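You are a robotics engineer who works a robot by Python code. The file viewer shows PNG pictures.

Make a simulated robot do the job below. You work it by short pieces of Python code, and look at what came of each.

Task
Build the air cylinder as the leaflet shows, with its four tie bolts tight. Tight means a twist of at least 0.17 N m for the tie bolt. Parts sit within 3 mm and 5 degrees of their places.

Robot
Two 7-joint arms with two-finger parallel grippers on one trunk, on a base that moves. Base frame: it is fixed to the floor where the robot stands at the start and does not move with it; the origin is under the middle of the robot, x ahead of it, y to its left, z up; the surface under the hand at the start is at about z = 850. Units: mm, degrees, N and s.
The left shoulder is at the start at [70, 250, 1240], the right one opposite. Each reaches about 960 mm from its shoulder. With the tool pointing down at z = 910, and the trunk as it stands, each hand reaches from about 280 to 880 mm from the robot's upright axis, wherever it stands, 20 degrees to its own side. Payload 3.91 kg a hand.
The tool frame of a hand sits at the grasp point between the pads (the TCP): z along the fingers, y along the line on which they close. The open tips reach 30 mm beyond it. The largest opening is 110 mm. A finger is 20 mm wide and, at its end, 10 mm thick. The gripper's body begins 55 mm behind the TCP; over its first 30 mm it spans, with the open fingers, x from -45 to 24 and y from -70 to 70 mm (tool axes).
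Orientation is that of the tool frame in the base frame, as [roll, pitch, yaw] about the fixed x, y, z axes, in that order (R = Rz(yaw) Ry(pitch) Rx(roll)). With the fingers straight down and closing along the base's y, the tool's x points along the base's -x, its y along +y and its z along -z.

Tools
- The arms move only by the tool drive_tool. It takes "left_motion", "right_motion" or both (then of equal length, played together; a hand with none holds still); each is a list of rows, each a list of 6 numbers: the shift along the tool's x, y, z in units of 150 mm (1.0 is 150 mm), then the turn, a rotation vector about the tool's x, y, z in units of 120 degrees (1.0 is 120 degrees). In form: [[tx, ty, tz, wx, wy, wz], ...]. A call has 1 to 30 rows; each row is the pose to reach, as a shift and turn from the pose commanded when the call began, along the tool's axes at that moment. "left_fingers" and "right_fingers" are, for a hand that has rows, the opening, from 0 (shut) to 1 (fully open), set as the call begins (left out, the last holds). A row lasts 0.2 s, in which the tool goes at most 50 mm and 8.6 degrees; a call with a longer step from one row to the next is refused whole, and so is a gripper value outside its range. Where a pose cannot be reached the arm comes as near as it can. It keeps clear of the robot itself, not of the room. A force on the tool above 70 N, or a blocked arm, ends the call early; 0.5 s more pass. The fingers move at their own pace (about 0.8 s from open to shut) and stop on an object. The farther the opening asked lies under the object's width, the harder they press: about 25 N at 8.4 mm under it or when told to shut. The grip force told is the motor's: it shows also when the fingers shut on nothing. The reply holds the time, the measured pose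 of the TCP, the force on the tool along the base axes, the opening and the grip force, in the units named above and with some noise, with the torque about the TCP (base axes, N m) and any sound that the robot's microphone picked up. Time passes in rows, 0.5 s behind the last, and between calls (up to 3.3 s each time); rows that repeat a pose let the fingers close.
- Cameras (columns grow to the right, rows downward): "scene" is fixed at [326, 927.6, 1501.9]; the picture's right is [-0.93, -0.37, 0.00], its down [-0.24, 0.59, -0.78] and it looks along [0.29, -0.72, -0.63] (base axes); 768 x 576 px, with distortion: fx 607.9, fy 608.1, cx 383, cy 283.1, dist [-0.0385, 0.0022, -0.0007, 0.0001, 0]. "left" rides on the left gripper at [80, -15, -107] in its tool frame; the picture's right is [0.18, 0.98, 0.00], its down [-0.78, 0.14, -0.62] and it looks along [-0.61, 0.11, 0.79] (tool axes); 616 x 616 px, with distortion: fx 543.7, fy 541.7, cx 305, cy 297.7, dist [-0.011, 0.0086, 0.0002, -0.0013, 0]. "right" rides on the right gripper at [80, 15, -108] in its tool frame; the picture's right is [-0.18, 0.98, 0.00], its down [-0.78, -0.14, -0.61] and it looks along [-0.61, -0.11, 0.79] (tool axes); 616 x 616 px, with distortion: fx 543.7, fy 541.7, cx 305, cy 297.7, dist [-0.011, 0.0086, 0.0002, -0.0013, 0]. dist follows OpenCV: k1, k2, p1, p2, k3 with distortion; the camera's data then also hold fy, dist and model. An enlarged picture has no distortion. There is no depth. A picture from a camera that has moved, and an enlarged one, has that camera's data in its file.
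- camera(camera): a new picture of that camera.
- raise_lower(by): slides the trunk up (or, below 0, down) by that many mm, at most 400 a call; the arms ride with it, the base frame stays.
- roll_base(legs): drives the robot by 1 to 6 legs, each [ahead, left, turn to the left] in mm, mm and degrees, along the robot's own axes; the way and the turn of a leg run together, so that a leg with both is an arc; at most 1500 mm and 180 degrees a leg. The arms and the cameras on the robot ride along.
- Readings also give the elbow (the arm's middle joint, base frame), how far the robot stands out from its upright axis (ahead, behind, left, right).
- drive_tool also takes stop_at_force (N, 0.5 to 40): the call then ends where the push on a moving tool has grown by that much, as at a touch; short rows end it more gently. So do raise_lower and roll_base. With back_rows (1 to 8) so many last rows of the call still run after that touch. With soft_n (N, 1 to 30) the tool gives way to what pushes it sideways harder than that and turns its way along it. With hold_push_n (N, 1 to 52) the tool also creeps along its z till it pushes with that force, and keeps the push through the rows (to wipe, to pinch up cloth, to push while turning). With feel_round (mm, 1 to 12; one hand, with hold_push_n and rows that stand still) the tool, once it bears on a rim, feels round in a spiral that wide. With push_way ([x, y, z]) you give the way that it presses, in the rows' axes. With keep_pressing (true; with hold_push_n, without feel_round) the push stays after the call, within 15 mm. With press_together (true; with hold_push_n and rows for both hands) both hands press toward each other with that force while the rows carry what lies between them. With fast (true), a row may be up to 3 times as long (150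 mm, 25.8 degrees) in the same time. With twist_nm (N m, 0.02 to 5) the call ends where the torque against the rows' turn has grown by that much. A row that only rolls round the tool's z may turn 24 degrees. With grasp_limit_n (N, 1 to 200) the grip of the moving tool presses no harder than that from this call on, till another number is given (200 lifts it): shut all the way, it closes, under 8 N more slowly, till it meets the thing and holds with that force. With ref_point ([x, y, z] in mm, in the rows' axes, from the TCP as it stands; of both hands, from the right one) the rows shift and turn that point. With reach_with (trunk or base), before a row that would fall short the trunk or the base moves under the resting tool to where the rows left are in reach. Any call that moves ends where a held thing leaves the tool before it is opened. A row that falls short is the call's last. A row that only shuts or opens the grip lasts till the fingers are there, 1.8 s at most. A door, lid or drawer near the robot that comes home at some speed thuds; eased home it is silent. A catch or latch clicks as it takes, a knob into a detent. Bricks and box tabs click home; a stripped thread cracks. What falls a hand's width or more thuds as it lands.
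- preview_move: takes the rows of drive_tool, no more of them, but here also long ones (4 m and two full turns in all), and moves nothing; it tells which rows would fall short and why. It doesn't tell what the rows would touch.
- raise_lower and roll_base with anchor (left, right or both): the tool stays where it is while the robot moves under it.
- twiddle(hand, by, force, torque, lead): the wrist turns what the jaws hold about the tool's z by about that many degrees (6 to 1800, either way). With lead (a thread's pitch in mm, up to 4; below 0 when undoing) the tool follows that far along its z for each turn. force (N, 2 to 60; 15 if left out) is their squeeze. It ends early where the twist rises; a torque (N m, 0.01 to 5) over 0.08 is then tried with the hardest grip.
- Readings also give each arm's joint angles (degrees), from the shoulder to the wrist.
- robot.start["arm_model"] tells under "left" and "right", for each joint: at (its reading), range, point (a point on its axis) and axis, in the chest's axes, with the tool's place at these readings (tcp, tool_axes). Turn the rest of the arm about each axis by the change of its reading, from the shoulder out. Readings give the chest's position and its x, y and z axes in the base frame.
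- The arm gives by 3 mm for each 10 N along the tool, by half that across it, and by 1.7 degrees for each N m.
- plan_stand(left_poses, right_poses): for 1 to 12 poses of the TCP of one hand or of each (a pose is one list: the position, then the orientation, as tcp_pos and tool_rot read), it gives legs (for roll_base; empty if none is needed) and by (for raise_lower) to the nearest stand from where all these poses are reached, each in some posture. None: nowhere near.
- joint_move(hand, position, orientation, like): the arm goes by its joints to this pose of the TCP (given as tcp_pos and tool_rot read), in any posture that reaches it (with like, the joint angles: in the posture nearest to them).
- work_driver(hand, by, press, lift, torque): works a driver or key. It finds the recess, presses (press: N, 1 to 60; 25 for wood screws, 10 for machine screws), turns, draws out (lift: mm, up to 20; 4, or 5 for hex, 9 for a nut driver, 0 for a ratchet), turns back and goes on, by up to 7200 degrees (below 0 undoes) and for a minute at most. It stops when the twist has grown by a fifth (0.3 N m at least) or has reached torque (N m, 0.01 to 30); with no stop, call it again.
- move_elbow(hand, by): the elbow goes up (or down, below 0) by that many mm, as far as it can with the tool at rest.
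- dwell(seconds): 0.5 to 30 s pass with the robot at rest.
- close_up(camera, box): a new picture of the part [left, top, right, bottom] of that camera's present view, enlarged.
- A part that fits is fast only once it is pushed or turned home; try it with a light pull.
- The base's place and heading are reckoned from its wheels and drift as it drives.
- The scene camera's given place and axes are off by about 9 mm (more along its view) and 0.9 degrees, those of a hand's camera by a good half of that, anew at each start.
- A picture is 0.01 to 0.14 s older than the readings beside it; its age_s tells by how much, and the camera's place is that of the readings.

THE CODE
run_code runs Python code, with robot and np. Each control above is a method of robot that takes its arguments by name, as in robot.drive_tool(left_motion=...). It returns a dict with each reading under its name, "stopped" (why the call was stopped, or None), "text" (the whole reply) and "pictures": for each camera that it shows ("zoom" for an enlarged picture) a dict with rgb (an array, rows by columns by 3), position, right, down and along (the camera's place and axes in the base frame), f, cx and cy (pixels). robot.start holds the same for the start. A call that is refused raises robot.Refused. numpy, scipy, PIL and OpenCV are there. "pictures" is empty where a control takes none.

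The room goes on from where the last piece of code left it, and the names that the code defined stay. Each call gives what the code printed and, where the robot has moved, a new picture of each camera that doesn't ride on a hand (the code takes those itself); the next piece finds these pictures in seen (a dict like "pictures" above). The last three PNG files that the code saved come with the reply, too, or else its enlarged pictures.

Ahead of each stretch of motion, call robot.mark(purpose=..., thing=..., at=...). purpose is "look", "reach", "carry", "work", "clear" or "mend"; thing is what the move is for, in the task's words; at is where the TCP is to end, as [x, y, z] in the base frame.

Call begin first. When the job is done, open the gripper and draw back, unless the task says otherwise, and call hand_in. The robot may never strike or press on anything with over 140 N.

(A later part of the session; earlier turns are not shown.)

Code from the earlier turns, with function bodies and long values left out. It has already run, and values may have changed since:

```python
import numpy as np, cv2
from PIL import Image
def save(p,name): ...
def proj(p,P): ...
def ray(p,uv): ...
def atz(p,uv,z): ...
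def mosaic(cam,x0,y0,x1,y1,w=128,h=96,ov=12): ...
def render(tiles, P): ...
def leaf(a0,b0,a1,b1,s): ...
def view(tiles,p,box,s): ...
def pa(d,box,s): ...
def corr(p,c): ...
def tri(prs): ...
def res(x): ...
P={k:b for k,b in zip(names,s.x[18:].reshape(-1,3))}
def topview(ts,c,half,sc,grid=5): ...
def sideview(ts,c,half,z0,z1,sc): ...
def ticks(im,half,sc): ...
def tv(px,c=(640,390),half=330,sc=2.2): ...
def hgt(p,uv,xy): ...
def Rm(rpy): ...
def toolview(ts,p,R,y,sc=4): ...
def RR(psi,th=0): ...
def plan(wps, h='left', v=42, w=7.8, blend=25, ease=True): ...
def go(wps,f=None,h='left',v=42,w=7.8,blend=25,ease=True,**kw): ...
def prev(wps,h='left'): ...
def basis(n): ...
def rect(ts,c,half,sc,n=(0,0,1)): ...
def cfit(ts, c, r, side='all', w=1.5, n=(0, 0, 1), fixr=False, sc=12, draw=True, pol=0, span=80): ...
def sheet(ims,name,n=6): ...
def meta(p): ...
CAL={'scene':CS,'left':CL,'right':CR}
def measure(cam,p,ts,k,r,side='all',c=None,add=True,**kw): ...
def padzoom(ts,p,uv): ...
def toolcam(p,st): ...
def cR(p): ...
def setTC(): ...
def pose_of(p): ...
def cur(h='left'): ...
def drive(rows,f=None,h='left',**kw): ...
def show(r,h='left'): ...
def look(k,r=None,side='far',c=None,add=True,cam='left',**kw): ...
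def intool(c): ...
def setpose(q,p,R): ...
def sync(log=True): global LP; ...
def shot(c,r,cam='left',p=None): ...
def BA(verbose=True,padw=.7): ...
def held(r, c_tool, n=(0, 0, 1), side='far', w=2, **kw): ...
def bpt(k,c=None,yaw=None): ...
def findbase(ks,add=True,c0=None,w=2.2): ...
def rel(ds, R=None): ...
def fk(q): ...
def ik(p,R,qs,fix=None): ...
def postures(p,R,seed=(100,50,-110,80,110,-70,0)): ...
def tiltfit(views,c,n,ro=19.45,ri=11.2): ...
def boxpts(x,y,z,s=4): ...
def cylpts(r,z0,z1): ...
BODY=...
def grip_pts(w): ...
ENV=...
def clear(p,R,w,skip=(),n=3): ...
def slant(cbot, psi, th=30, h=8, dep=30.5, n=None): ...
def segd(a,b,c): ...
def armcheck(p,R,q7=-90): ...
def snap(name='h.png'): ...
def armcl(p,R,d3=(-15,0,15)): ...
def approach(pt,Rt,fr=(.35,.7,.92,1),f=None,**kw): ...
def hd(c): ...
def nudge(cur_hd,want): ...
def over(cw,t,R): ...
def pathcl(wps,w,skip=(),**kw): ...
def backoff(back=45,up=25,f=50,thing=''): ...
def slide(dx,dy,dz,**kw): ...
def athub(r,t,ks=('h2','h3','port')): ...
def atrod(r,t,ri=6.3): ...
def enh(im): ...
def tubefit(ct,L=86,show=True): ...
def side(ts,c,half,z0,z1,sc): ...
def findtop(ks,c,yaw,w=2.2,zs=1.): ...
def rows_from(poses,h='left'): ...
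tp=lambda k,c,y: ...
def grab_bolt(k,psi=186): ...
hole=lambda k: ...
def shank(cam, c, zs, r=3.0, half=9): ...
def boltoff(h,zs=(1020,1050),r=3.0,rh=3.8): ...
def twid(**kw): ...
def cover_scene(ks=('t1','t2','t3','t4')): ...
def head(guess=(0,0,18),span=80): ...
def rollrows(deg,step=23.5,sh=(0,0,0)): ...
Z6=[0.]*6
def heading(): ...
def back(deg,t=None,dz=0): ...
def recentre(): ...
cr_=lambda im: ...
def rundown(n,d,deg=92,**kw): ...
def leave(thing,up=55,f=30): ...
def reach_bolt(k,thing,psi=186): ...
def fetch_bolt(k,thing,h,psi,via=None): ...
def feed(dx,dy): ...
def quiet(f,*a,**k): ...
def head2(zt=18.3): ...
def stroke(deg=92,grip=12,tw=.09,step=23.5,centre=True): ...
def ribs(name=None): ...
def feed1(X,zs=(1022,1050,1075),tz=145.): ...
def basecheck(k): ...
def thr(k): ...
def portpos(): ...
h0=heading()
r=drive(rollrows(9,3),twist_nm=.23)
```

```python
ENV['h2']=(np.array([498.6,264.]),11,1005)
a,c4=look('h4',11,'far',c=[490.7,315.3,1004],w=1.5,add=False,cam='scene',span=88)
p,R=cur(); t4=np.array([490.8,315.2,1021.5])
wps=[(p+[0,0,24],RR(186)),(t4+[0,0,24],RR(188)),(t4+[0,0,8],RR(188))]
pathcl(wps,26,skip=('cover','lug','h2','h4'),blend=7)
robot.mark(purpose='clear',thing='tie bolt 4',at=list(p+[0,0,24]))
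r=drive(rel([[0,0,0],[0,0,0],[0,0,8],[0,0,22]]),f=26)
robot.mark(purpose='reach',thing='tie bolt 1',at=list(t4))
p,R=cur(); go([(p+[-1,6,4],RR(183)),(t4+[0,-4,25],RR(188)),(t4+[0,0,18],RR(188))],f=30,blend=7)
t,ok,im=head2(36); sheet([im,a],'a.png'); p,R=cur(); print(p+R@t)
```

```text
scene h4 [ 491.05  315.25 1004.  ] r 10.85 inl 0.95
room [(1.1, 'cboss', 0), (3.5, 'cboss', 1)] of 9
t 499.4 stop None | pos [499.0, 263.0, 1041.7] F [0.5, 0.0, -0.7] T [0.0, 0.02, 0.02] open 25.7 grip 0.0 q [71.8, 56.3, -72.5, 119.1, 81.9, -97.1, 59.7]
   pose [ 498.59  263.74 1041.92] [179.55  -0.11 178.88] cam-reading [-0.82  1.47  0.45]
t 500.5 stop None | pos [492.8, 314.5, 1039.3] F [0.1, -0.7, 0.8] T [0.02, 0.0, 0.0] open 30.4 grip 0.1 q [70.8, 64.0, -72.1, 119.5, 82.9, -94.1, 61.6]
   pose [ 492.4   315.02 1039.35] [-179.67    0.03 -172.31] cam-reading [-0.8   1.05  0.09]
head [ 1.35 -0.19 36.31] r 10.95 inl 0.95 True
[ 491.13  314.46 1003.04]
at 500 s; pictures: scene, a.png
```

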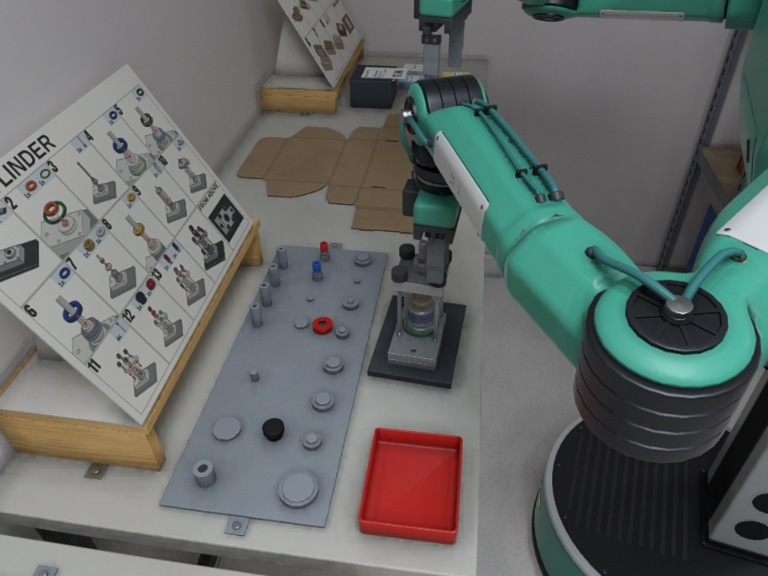

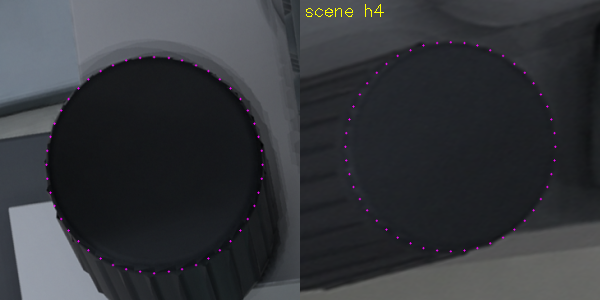

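```python
p,R=cur(); pt=p+R@[t[0],t[1],18.0]
r=approach(pt,RR(188),fr=(.4,.8,1),stop_at_force=6)
robot.mark(purpose='work',thing='tie bolt 1',at=list(pt))
if not r['stopped']:
    r,d=stroke(90,grip=200,tw=.35,step=10); print(heading(), r['stopped'], r['left_torque'])
Image.fromarray(thr('h4')).save('a.png')
```

```text
t 501.7 stop None | pos [490.3, 314.3, 1022.1] F [0.4, 0.3, -0.4] T [0.0, 0.01, 0.0] open 30.4 grip 0.0 q [69.1, 63.9, -73.0, 119.6, 80.9, -92.9, 62.7]
   pose [ 490.07  314.74 1022.05] [ 179.88   -0.   -171.53] cam-reading [-0.47  0.87 -0.1 ]
head [-0.76 -0.19 18.71] r 10.93 inl 0.97 True
t 505.0 stop None | pos [492.0, 315.5, 1021.6] F [3.3, 2.5, 0.6] T [0.03, -0.01, 0.1] open 20.6 grip 24.8 q [71.9, 64.2, -76.5, 119.6, 81.3, -91.3, -27.4]
   pose [ 491.39  315.64 1021.23] [179.8   -0.17  98.32] cam-reading [-1.21  0.27 -0.75]
   turned 90
98.32071530183573 None [0.03, -0.01, 0.1]
at 505 s; pictures: scene, a.png
```

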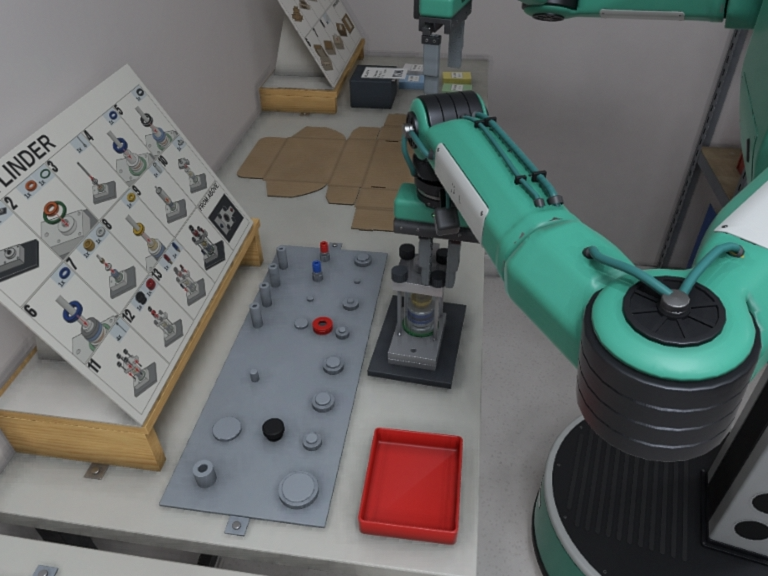

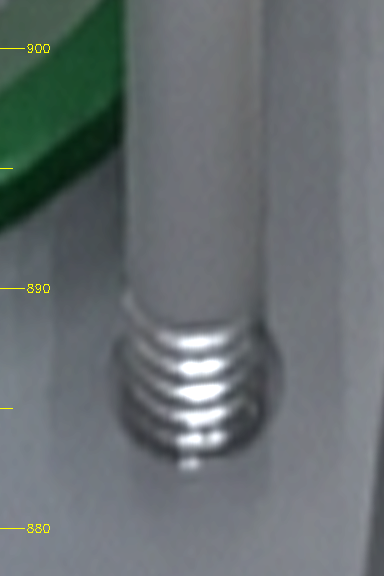

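```python
back(90); r,d=stroke(90,grip=200,tw=.32,step=6); print(heading(), r['stopped'], r['left_torque']); portpos()
Image.fromarray(thr('h4')).save('a.png')
```

```text
t 507.5 stop None | pos [490.1, 314.5, 1021.2] F [-0.9, 0.1, 0.3] T [0.02, 0.04, 0.01] open 28.7 grip 0.1 q [68.1, 63.7, -72.3, 119.5, 80.4, -92.9, 62.7]
   pose [ 490.19  314.55 1021.32] [-180.     -0.04 -171.45] cam-reading [0.18 0.1  0.23]
head [-0.75 -0.01 18.53] r 10.96 inl 0.97 True
t 514.4 stop None | pos [490.6, 314.6, 1021.9] F [-1.5, -2.1, 0.9] T [-0.01, 0.05, 0.16] open 20.8 grip 24.9 q [71.5, 63.9, -76.3, 119.2, 81.4, -91.4, -27.3]
   pose [ 490.79  314.7  1021.73] [-179.86   -0.16   98.5 ] cam-reading [ 0.38  0.21 -0.34]
   turned 90
98.49663783982515 None [-0.01, 0.05, 0.16]
scene port [512.47 346.32 885.7 ] r 4.35 inl 1.00
at 514 s; pictures: scene, a.png
```

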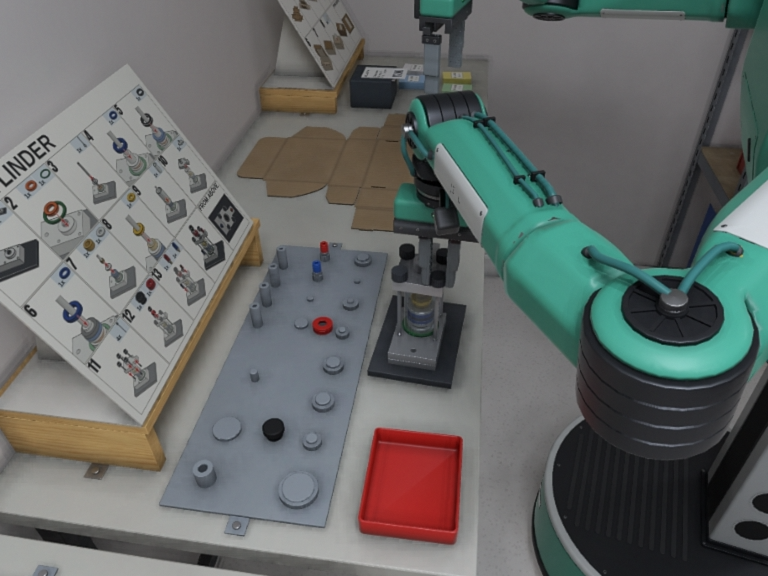

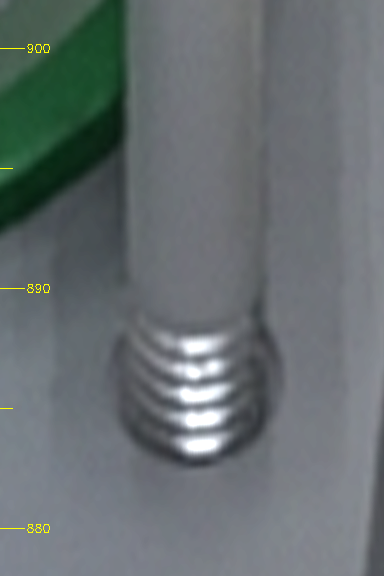

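```python
p,R=cur(); z0=shot(p+R@[0,0,22],16)[0]; h0=heading()
r=drive(rollrows(8,2),twist_nm=.20); print(h0-heading(), r['stopped'], r['left_torque'])
p,R=cur(); z1=shot(p+R@[0,0,22],16)[0]
Image.fromarray(np.clip(np.hstack([z0['rgb'],z1['rgb']]).astype(float)*2.2,0,255).astype(np.uint8)).save('a.png')
```

```text
t 515.6 stop None | pos [491.6, 315.2, 1020.6] F [-2.3, 0.5, 0.8] T [0.06, 0.02, 0.08] open 20.7 grip 25.0 q [71.6, 63.9, -76.3, 119.4, 81.1, -91.6, -35.1]
   pose [ 491.37  314.83 1020.57] [179.95  -0.4   90.44] cam-reading [-0.46 -0.75 -0.06]
8.056216832684541 None [0.06, 0.02, 0.08]
at 516 s; pictures: scene, a.png
```

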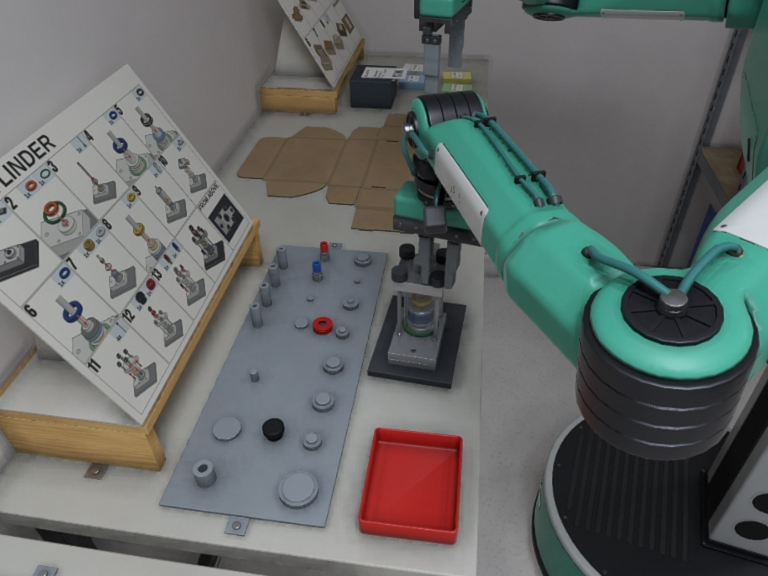

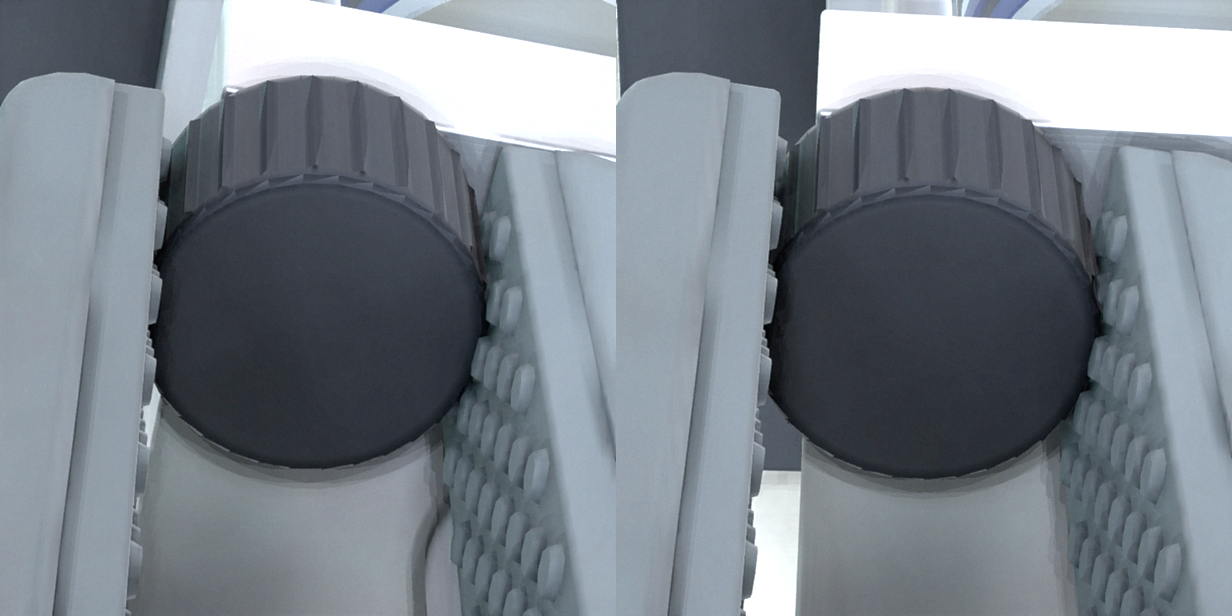

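```python
def stroke2(deg,tw,step=5,zt=17.2):
    t,ok,a=head2(); sh=np.zeros(3)
    if ok: sh=np.array([np.clip(t[0],-2,2)*.8,np.clip(t[1],-2,2)*.8,np.clip(t[2]-zt,-1,1.2)])
    r0=[float(x) for x in np.r_[sh/150,0,0,0]]
    h0=heading(); r=drive([r0]*2+rollrows(deg,step,sh),f=0,grasp_limit_n=200,twist_nm=tw); d=(h0-heading()+180)%360-180; print('   turned %.0f'%d); return r,d
drive([Z6]+rollrows(-96),f=26.5); print(heading())
r,d=stroke2(70,.20); print(heading(), r['stopped'], r['left_torque'])
Image.fromarray(thr('h4')).save('a.png')
```

```text
t 517.7 stop None | pos [491.1, 314.9, 1020.7] F [-0.2, 0.5, -0.8] T [0.01, 0.04, -0.01] open 26.8 grip 0.0 q [68.6, 63.8, -73.1, 119.4, 80.4, -92.3, 60.6]
   pose [ 490.55  315.3  1020.95] [ 179.99    0.01 -173.49] cam-reading [-1.1   0.81  0.5 ]
186.5072721547259
head [-0.69  0.32 18.67] r 10.94 inl 0.97 True
t 518.9 stop stopped in row 4 (left hand): the torque grew by the amount asked; the commanded pose is now the measured one | pos [492.1, 315.4, 1020.6] F [-0.4, 2.5, 1.3] T [0.04, 0.01, -0.12] open 20.7 grip 25.1 q [68.4, 63.7, -72.9, 119.3, 80.2, -92.4, 57.8]
   > stopped in row 4 (left hand): the torque grew by the amount asked; the commanded pose is now the measured one
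   pose [ 491.63  314.98 1021.09] [ 179.96    0.12 -176.19] cam-reading [-0.95 -0.84  0.97]
   turned 3
183.80959267043988 stopped in row 4 (left hand): the torque grew by the amount asked; the commanded pose is now the measured one [0.04, 0.01, -0.12]
at 519 s; pictures: scene, a.png
```

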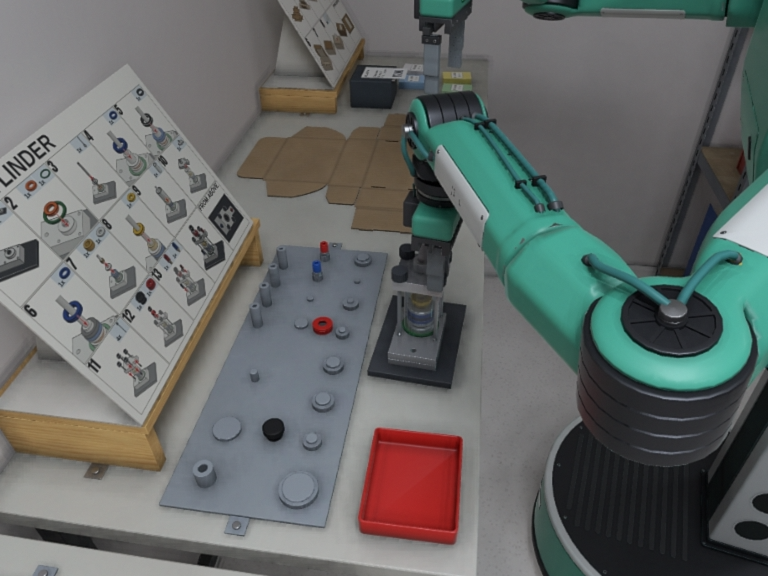

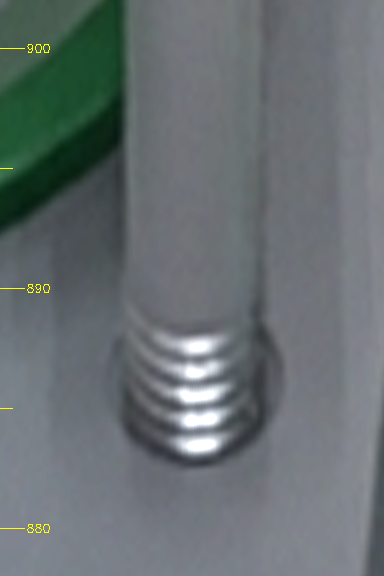

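```python
p,R=cur(); z0=shot(p+R@[0,0,22],16)[0]; h0=heading()
r=drive(rollrows(15,5),twist_nm=.55); print(h0-heading(), r['stopped'], r['left_torque'])
p,R=cur(); z1=shot(p+R@[0,0,22],16)[0]
Image.fromarray(np.clip(np.hstack([z0['rgb'],z1['rgb']]).astype(float)*2.2,0,255).astype(np.uint8)).save('a.png')
Image.fromarray(np.hstack([thr(k) for k in ('h1','h2','h3','h4')])).save('b.png')
```

```text
t 519.8 stop None | pos [491.7, 315.3, 1020.6] F [-0.5, 1.1, 0.9] T [-0.07, 0.01, 0.1] open 20.8 grip 25.3 q [68.6, 63.7, -73.1, 119.4, 80.1, -92.4, 43.5]
   pose [ 491.    315.24 1020.81] [179.73   0.22 169.29] cam-reading [-1.41 -0.12  0.41]
14.520126520566777 None [-0.07, 0.01, 0.1]
at 520 s; pictures: scene, a.png, b.png
```

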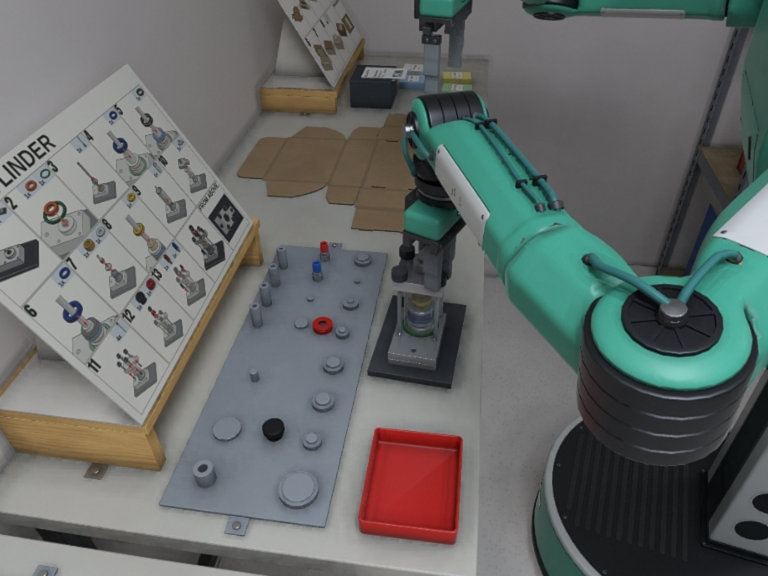

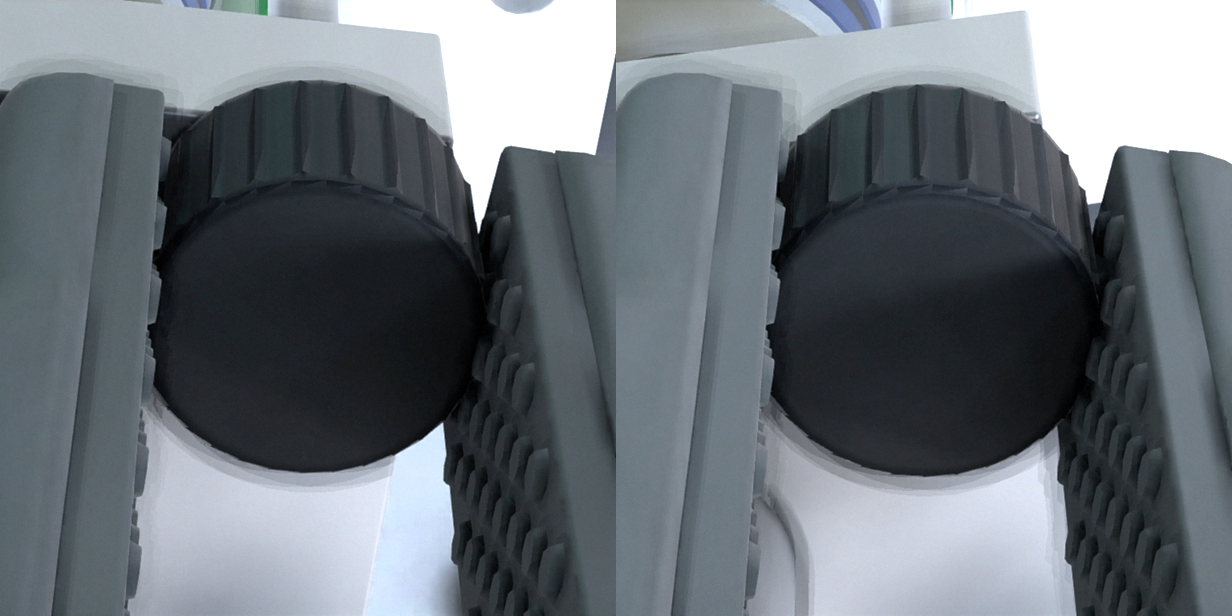

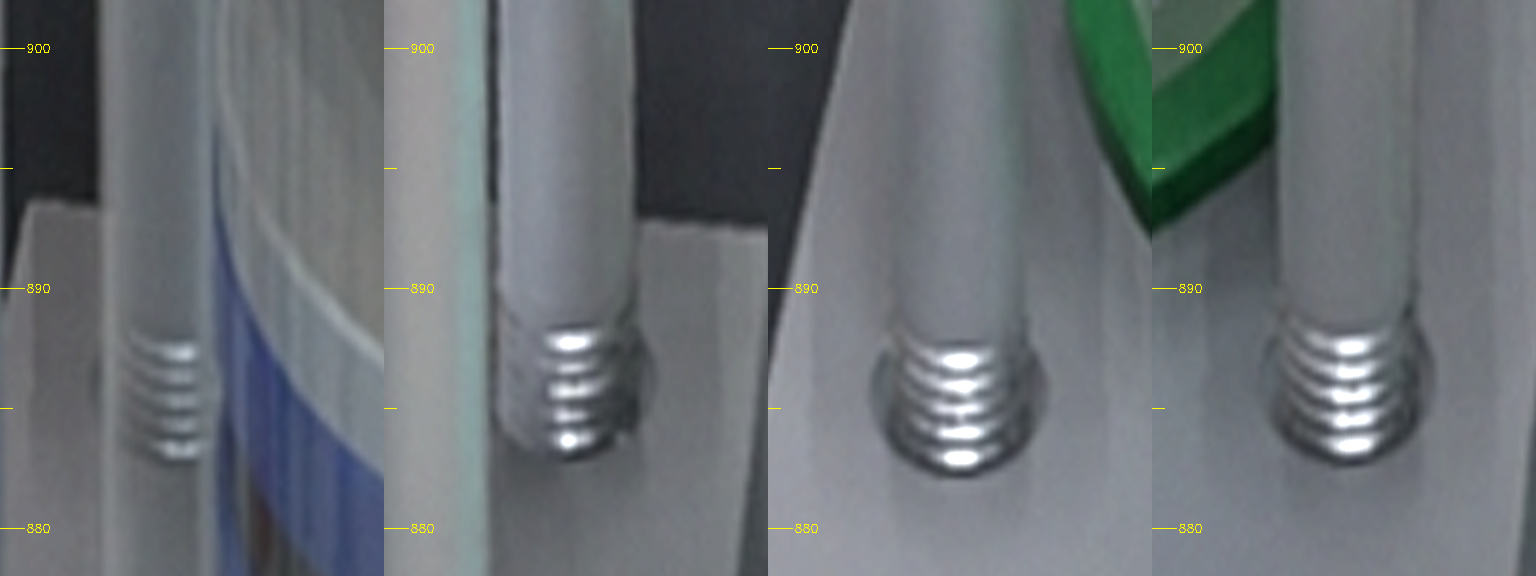

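```python
z=robot.close_up(camera='scene',box=[100,250,260,370])['pictures']['zoom']; save(z,'a.png')
z=robot.close_up(camera='scene',box=[150,180,278,276])['pictures']['zoom']; save(z,'b.png')
z=robot.close_up(camera='scene',box=[250,230,394,338])['pictures']['zoom']; save(z,'c.png')
```

```text
at 520 s; pictures: a.png, b.png, c.png
```

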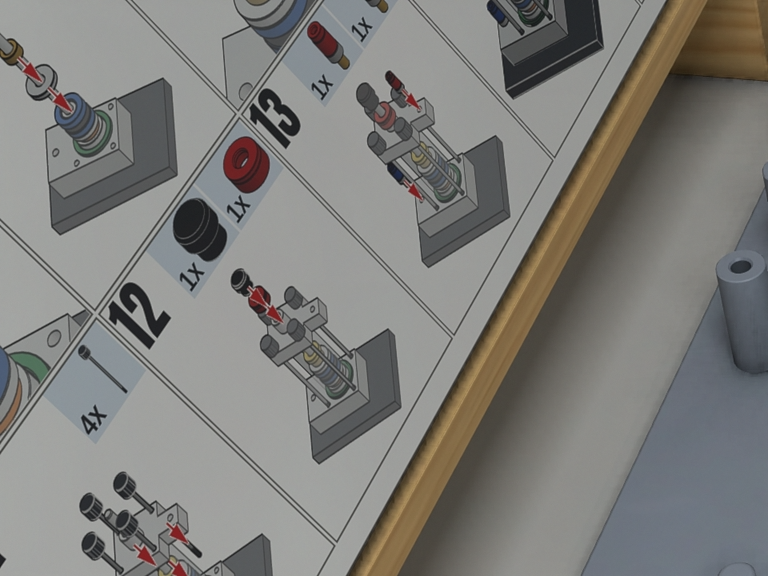

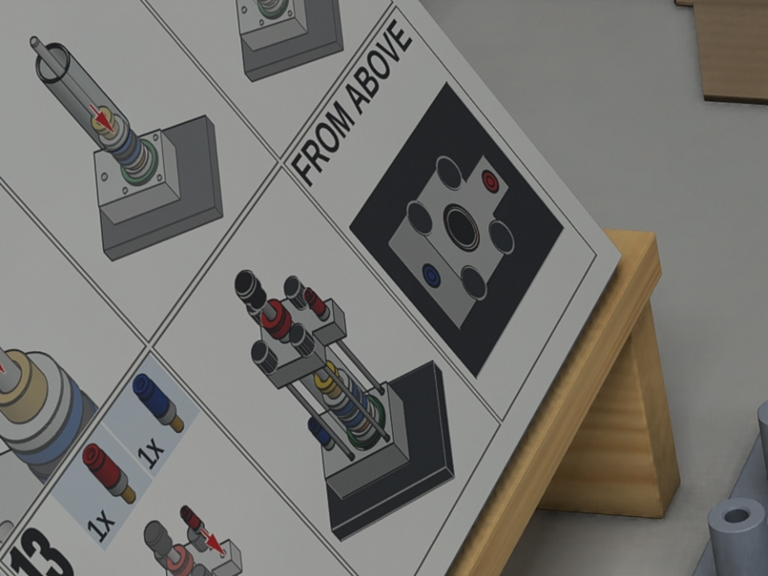

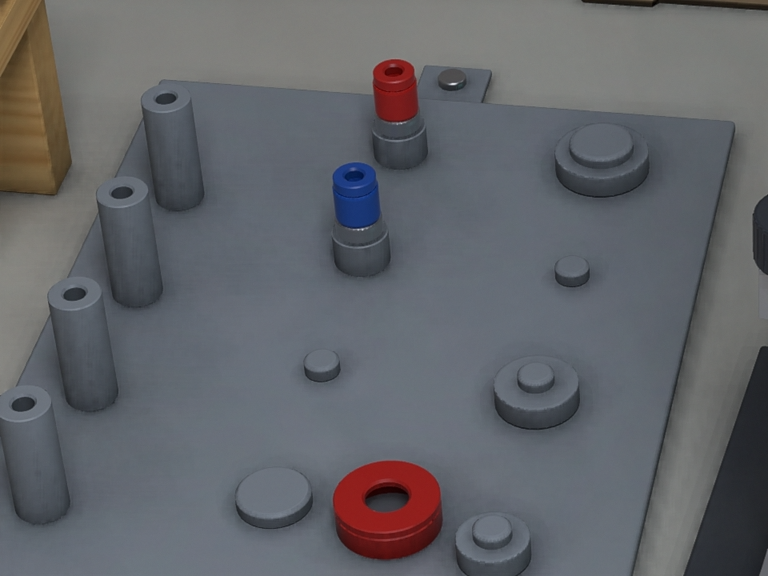

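```python
a,cr=look('red',15.5,'far',c=[668.3,321.7,865.4],w=2,add=False,cam='scene',span=88)
print(BODY.min(0),BODY.max(0))
ENV['red']=(cr[:2],15.5,865.4)
for psi in (188,170,150,130,110,98):
    print(psi,clear(np.r_[cr[:2],884.6],RR(psi),44,n=4), armcl(np.r_[cr[:2],884.6],RR(psi),(0,)))
for psi in (188.5,98.5): print(psi,clear(np.r_[520.4,293.1,1026],RR(psi),40,n=5))
print(P['cap'],P['rfit'],P['bfit'])
```

```text
scene red [667.88 321.83 865.4 ] r 15.46 inl 1.00
[ -51.84  -70.   -235.  ] [110.  70. -55.]
188 [(-0.4, 'cover'), (3.2, 'h1'), (6.5, 'red'), (8.2, 'h3')] [([62, 42, -73, 76, 71, -83, 41], 55)]
170 [(-0.4, 'cover'), (2.6, 'h3'), (6.5, 'red'), (16.1, 'fpeg')] [([62, 42, -73, 76, 71, -83, 23], 55)]
150 [(6.5, 'red'), (7.8, 'fpeg'), (10.9, 'peg2'), (15.8, 'h3')] [([62, 42, -73, 76, 71, -83, 3], 55)]
130 [(-1.0, 'fpeg'), (2.7, 'peg2'), (6.5, 'red'), (21.9, 'washer')] [([62, 42, -73, 76, 71, -83, -17], 55)]
110 [(-6.2, 'peg2'), (-3.4, 'fpeg'), (6.5, 'red'), (30.8, 'washer')] [([62, 42, -73, 76, 71, -83, -37], 55)]
98 [(-9.8, 'peg2'), (-3.4, 'fpeg'), (6.5, 'red'), (33.2, 'cover')] [([62, 42, -73, 76, 71, -83, -49], 55)]
188.5 [(4.6, 'h1'), (4.9, 'h2'), (5.1, 'h4'), (5.4, 'h3'), (6.0, 'cover')]
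98.5 [(4.6, 'h2'), (5.0, 'h4'), (5.1, 'h3'), (5.2, 'h1'), (6.0, 'cover')]
[637.81 525.57 873.31] [743.11 158.04 888.38] [729.82 213.47 888.44]
at 520 s; pictures: 1176_zoom.png
```

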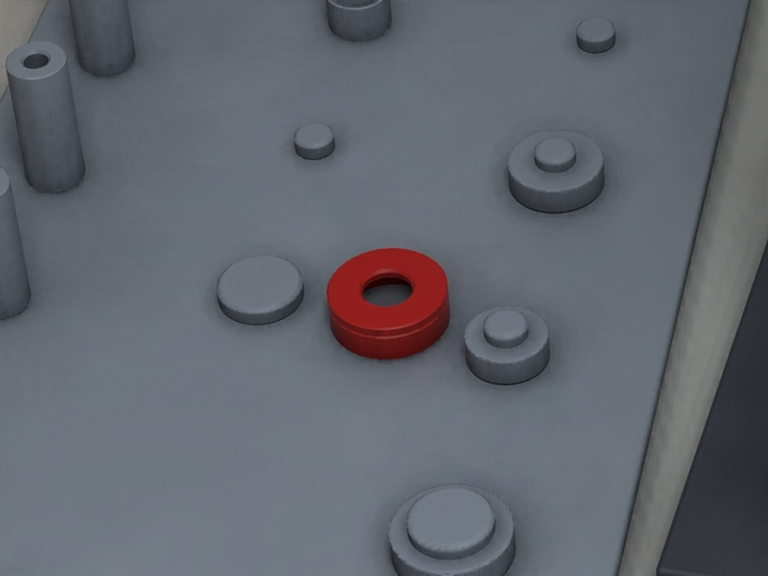

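```python
P['red']=cr.copy()
p,R=cur(); Rt=RR(148)
wps=[(p+[0,0,62],RR(165)),(np.array([580,324,1088.]),RR(152)),(np.r_[cr[0]+4,cr[1],1060],Rt),(np.r_[cr[0]+2,cr[1],960],Rt),(np.r_[cr[:2],912],Rt)]
c=pathcl(wps,44,skip=('h4','cover','cboss','red','lug'))
leave('tie bolt 1',up=40,f=29)
robot.mark(purpose='reach',thing='red ring',at=list(np.r_[cr[:2],885]))
wps[0]=(cur()[0]+[3,0,22],RR(165))
if pathcl(wps,44,skip=('red',))>3:
    go(wps,f=44)
    a,c1=look('red',15.5,'far',w=2.5,add=False,span=88); sheet([a],'a.png'); print(intool(c1))
```

```text
room [(7.0, 'h2', 0), (8.6, 'h2', 1)] of 34
t 521.3 stop None | pos [491.3, 315.5, 1061.1] F [-0.2, -0.1, -0.4] T [0.0, -0.02, 0.01] open 29.4 grip 0.0 q [71.7, 63.9, -70.5, 120.0, 84.1, -96.5, 43.2]
   pose [ 490.93  315.97 1061.08] [179.84   0.15 168.91] cam-reading [-0.73  0.94 -0.03]
room [(13.3, 'rod', 2), (15.2, 'rod', 1)] of 31
t 523.8 stop None | pos [670.8, 322.3, 913.0] F [-0.3, -0.3, -0.2] T [0.03, 0.01, 0.0] open 44.5 grip 0.1 q [66.7, 43.6, -76.9, 78.9, 73.9, -83.4, 2.5]
   pose [670.1  321.93 913.05] [179.92   0.12 148.11] cam-reading [-1.4  -0.73  0.11]
left red [668.29 321.12 865.4 ] r 15.53 inl 1.00
[ 1.2  -1.71 47.65]
at 524 s; pictures: scene, a.png
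```

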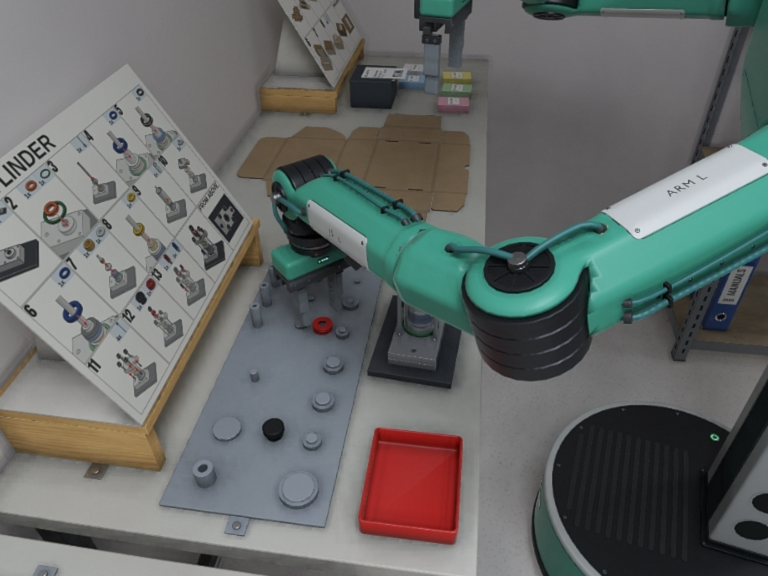

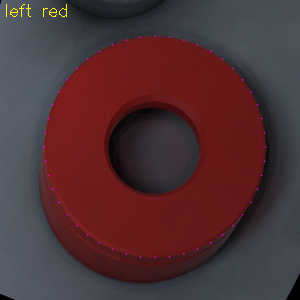

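```python
r=approach(c1+[0,0,20.2],Rt,stop_at_force=6)
t,a=held(15.5,intool(c1),span=88,w=2); sheet([a],'a.png')
if not r['stopped'] and np.abs(t[:2]).max()<2.5:
    p,R=cur(); r=drive(rel([R@[t[0]*.7,t[1]*.8,0]]*3),f=0,grasp_limit_n=25)
    t,a2=held(15.5,[0,0,20],span=88,w=2); sheet([a,a2],'a.png')
```

```text
t 525.3 stop None | pos [666.5, 320.7, 885.1] F [0.8, 0.1, 0.6] T [-0.01, -0.02, 0.01] open 44.5 grip 0.0 q [64.5, 42.9, -77.2, 77.8, 72.6, -81.1, 2.4]
   pose [666.32 320.3  884.85] [179.97   0.09 148.05] cam-reading [-0.37 -0.79 -0.51]
in tool [-0.33  1.79 19.72] world [667.58 321.64 865.12] inl 1.00
t 526.2 stop None | pos [667.2, 321.5, 884.3] F [-0.2, 0.1, 1.0] T [-0.01, 0.0, 0.0] open 30.3 grip 25.0 q [64.6, 42.8, -77.1, 77.3, 72.9, -81.1, 1.9]
   pose [667.16 321.33 884.53] [-179.88   -0.    148.06] cam-reading [-0.08 -0.33  0.45]
in tool [-1.02 -0.14 19.82] world [667.93 320.64 864.7 ] inl 0.85
at 526 s; pictures: scene, a.png
```

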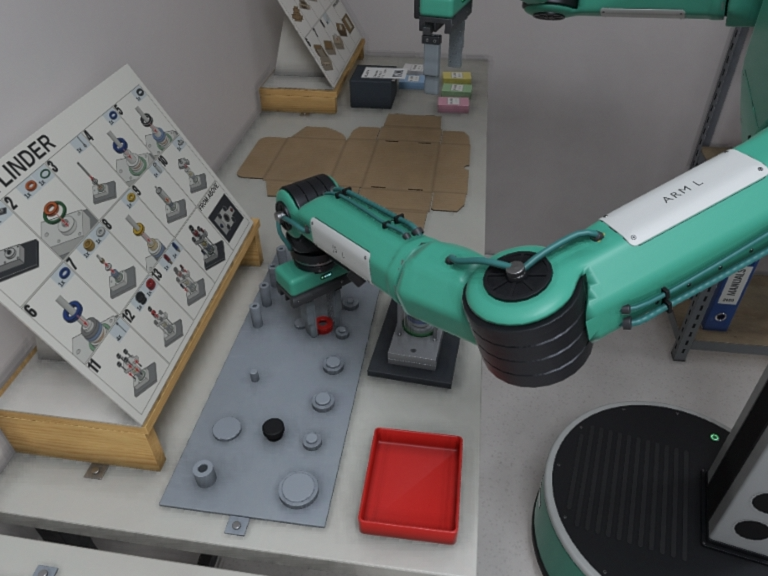

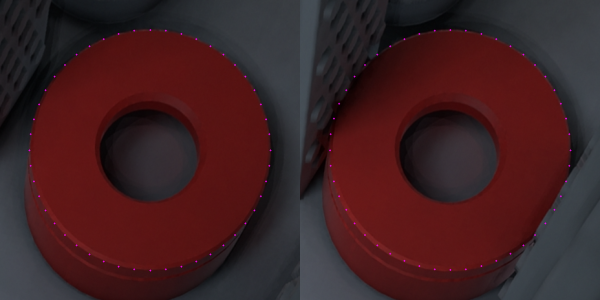

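```python
tr=np.array([-1.0,-.14,19.7]); p,R=cur(); Rp=RR(188.5); rod=np.array([520.5,293.,1035.5])
pt=rod+[0,0,12+12]-Rp@tr
ENV.pop('red',None)
wps=[(p+[2,0,80],RR(148)),(np.r_[p[0]-4,p[1],1070],RR(152)),(np.array([590,306,1100.]),RR(175)),(pt+[0,0,14],Rp),(pt,Rp)]
if pathcl(wps,31)>3:
    robot.mark(purpose='carry',thing='red ring',at=[520.5,293,1030])
    go(wps)
    t,a=held(15.5,tr,span=70,w=1.5); p,R=cur(); rc=p+R@t
    a2,cs=look('red',15.5,'all',c=rc,w=2,add=False,cam='scene')
    u1,m1,i1=shank('left',rod,(1012,1022),6.0,half=11); u2,m2,i2=shank('scene',rod,(1016,1024),6.0,half=11); print(u1,m1,u2,m2)
    sheet([a,a2]+i1+i2,'a.png',3)
    save(shot(rod+[0,0,10],30,'scene')[0],'b.png'); save(shot(rod+[0,0,0],30)[0],'c.png')
```

```text
room [(8.1, 'fpeg', 0), (11.2, 'peg2', 1)] of 31
t 528.9 stop None | pos [518.6, 291.4, 1080.6] F [-0.5, -0.8, 0.0] T [-0.02, -0.02, 0.03] open 30.3 grip 25.1 q [74.1, 58.0, -69.4, 115.6, 85.0, -99.9, 64.0]
   pose [ 518.32  292.1  1079.77] [ 179.87    0.06 -171.66] cam-reading [-0.55  1.41 -1.66]
in tool [-0.78 -0.17 19.57] world [ 519.13  292.09 1060.2 ] inl 0.97
scene red [ 519.67  292.39 1060.2 ] r 16.09 inl 0.31
[ 0.35 -0.94] [-0.02 -0.05] [-0.95 -0.3 ] [-4.32  0.05]
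at 529 s; pictures: scene, a.png, b.png, c.png
```

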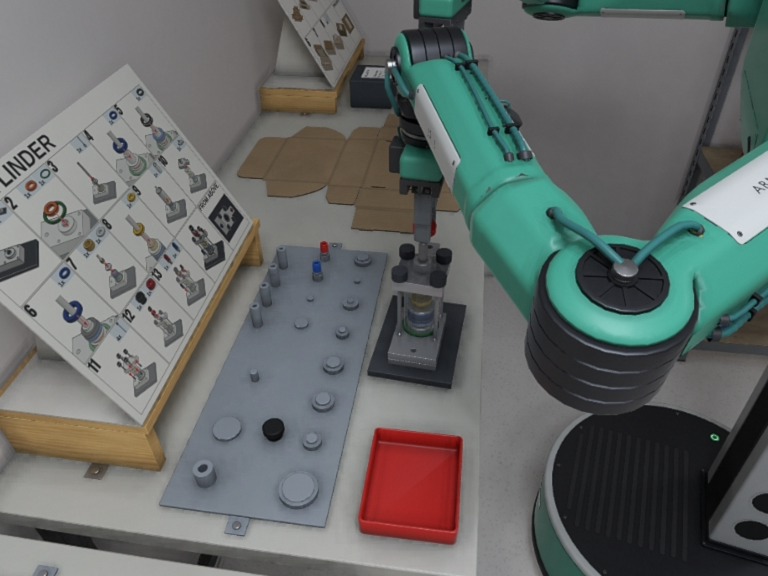

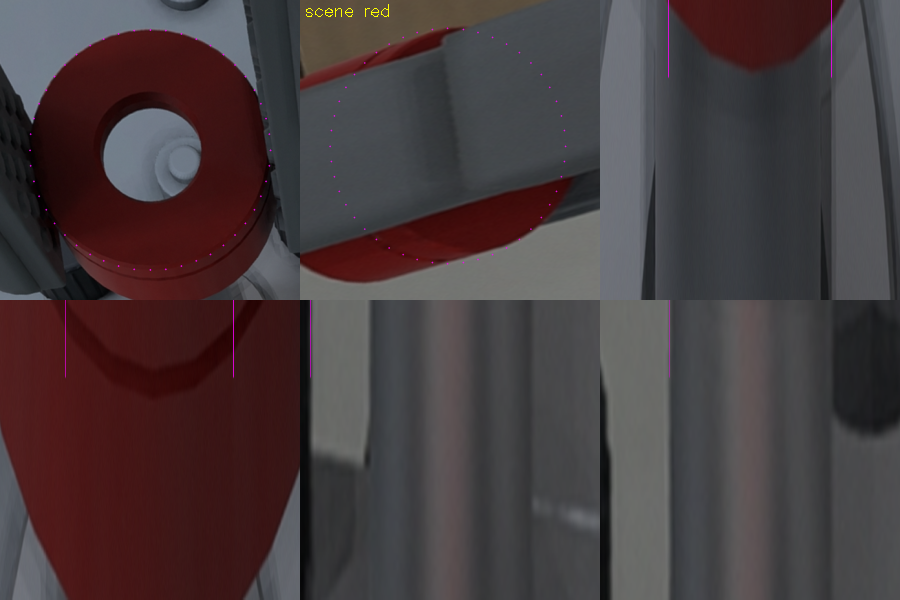

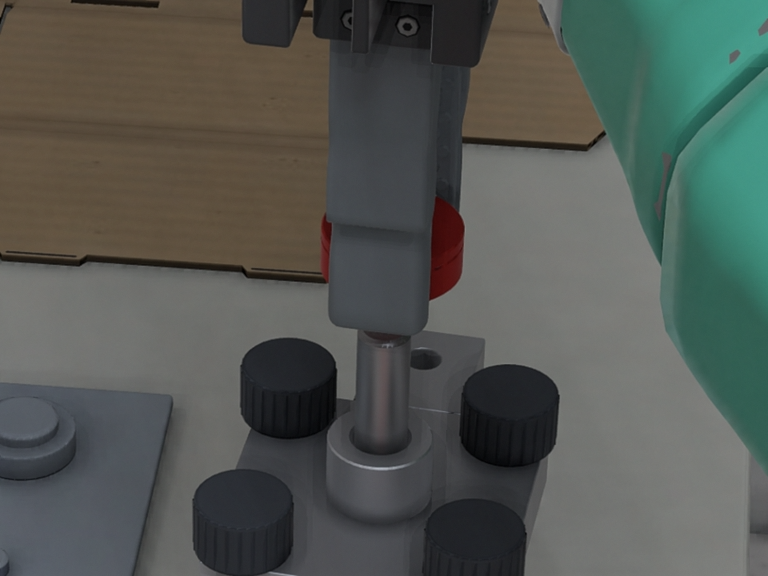

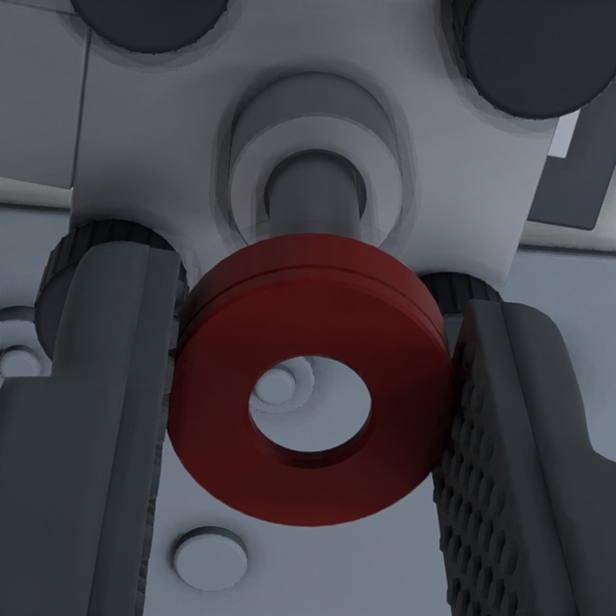

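```python
a,cb=look('boss',12,'near',c=[520.3,293.6,1006],w=1.5,add=False,span=110)
a1,cb2=look('bosshole',6.6,'near',c=[520.3,293.6,1006],w=1.2,add=False,span=90)
a2,cbs=look('boss',12,'near',c=[520.3,293.2,1006],w=1.5,add=False,span=100,cam='scene')
u2,m2,i2=shank('scene',rod,(1050.5,),15.5,half=21); print(u2,m2)
sheet([a,a1,a2]+i2,'a.png',4); print(rc)
```

```text
left boss [ 519.29  293.92 1006.  ] r 11.70 inl 0.72
left bosshole [ 519.26  293.71 1006.  ] r 7.05 inl 1.00
scene boss [ 520.59  293.22 1006.  ] r 11.76 inl 0.84
[-0.95 -0.3 ] [1.]
[ 519.13  292.09 1060.2 ]
at 529 s; pictures: a.png
```

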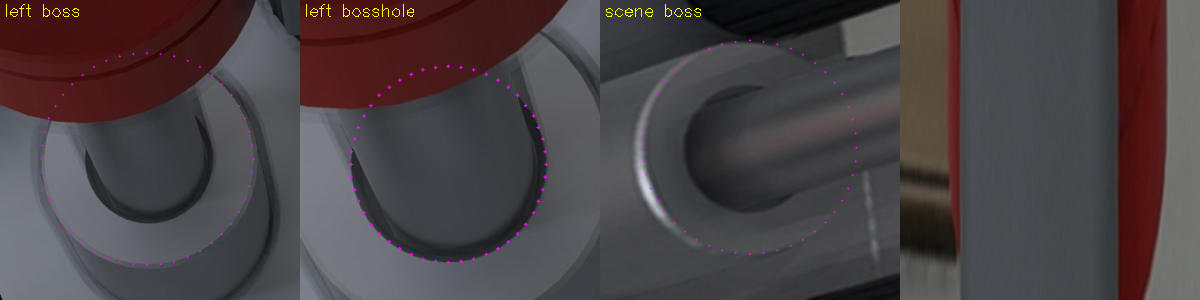

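```python
d=np.array([.4,1.8,0])
r=drive(rel([d+[0,0,-z] for z in (3,9,15,20,25,32,39,44,48,51,54)]),stop_at_force=7)
p,R=cur(); print('ring top',(p+R@t)[2])
t2,a=held(15.5,t,span=70,w=1.5)
save(shot(rod+[0,0,-20],30,'scene')[0],'b.png'); save(shot(p+R@t,26)[0],'c.png')
```

```text
t 531.8 stop stopped in row 11 (left hand): the force on the tool changed by as much as was asked; the commanded pose now lies on the row's line, as far along as the tool got | pos [519.9, 293.6, 1031.8] F [0.5, -2.7, -1.6] T [-0.03, 0.02, 0.01] open 30.3 grip 24.8 q [69.4, 58.4, -71.1, 114.9, 80.5, -95.5, 62.8]
   > stopped in row 11 (left hand): the force on the tool changed by as much as was asked; the commanded pose now lies on the row's line, as far along as the tool got
   pose [ 519.41  293.83 1032.6 ] [ 179.97   -0.04 -171.68] cam-reading [-0.97  0.46  1.59]
ring top 1013.0237602587471
in tool [-0.34 -0.21 18.97] world [ 519.77  293.68 1013.63] inl 0.78
at 532 s; pictures: scene, b.png, c.png
```

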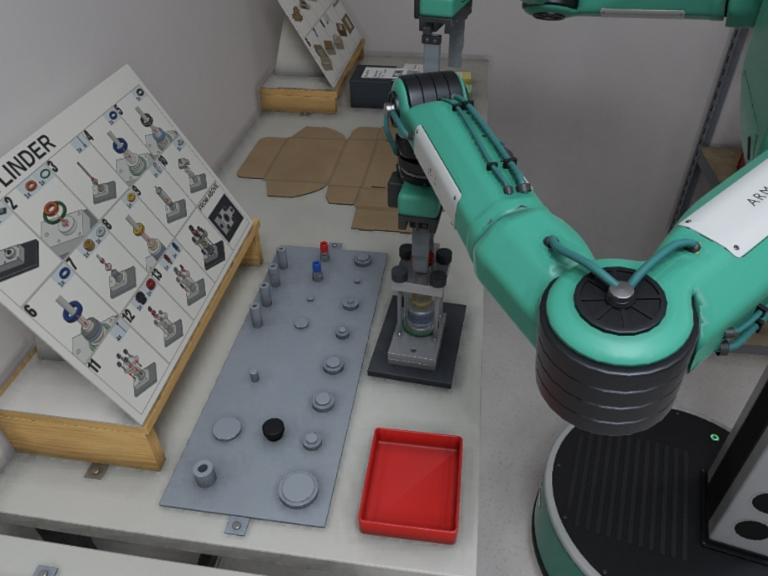

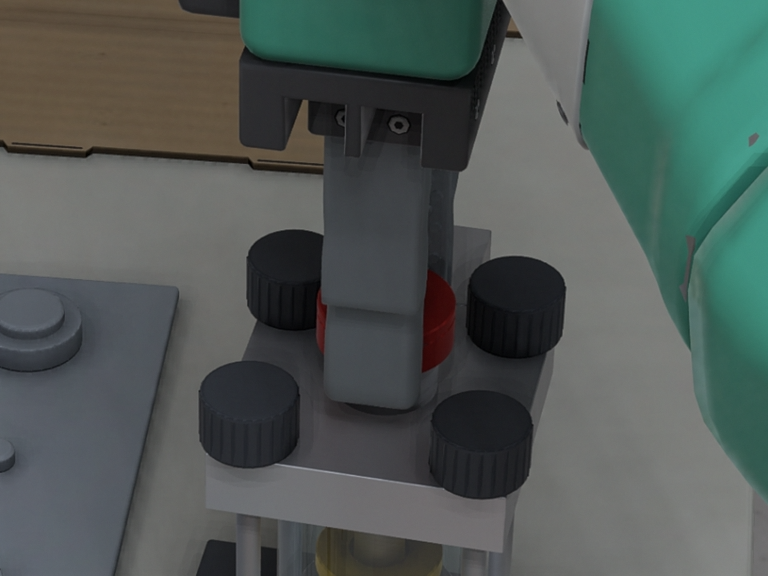

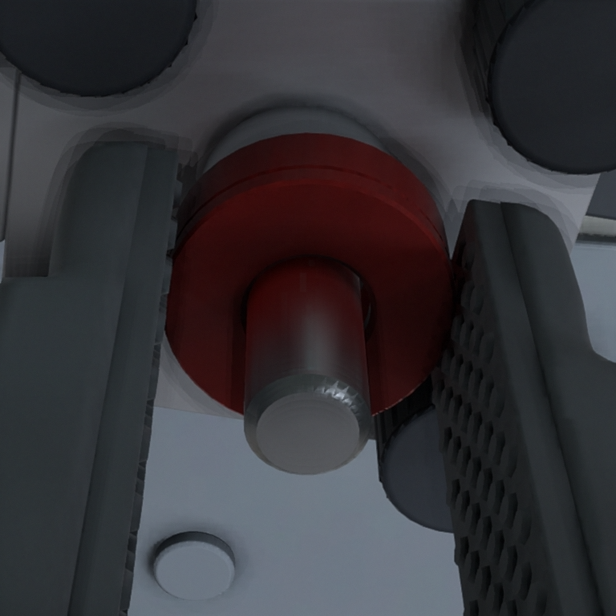

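```python
def sv(c,half,z0,z1,sc=12,cam='scene',g=1.5):
    ts=[corr(x,CAL[cam]) for x in shot(np.r_[c[:2],(z0+z1)/2],max(half,(z1-z0)/2),cam)]
    return np.clip(sideview(ts,np.asarray(c),half,z0,z1,sc)*g,0,255).astype(np.uint8)
s0=sv(rod,24,980,1040)
robot.mark(purpose='work',thing='red ring',at=[520.4,293.2,1029])
r=drive(rel([[0,-.3,-z] for z in (1.5,3,4.5,6,7.5,9)]),stop_at_force=15); print(r['text'][:300])
p,R=cur(); t2,a=held(15.5,t,span=70,w=1.5)
s1=sv(rod,24,980,1040); Image.fromarray(np.hstack([s0,s1])).save('a.png'); save(shot(p+R@t,26)[0],'c.png')
```

```text
t 533.3 stop None | pos [519.7, 292.9, 1028.1] F [-0.7, -2.4, 3.7] T [-0.14, 0.03, -0.01] open 30.3 grip 25.6 q [68.8, 58.3, -71.3, 114.7, 80.0, -94.8, 62.6]
   > heard: snap
   pose [ 519.75  293.29 1028.01] [-179.83    0.03 -171.66] cam-reading [ 0.1   0.78 -0.18]
time: 533.3
left_tcp_pos: [519.7, 292.9, 1028.1]
left_tool_rot: [-179.9, 0.0, -171.6]
left_wrist_force: [-0.7, -2.4, 3.7]
left_torque: [-0.14, 0.03, -0.01]
left_opening: 30.3
left_grasp_force: 25.6
left_joint angles: [68.8, 58.3, -71.3, 114.7, 80.0, -94.8, 62.6]
left_elbow: [283.9, 579.5, 1190.7]
ri
in tool [-0.54 -0.2  19.18] world [ 520.33  293.12 1008.83] inl 0.71
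at 533 s; pictures: scene, a.png, c.png
```

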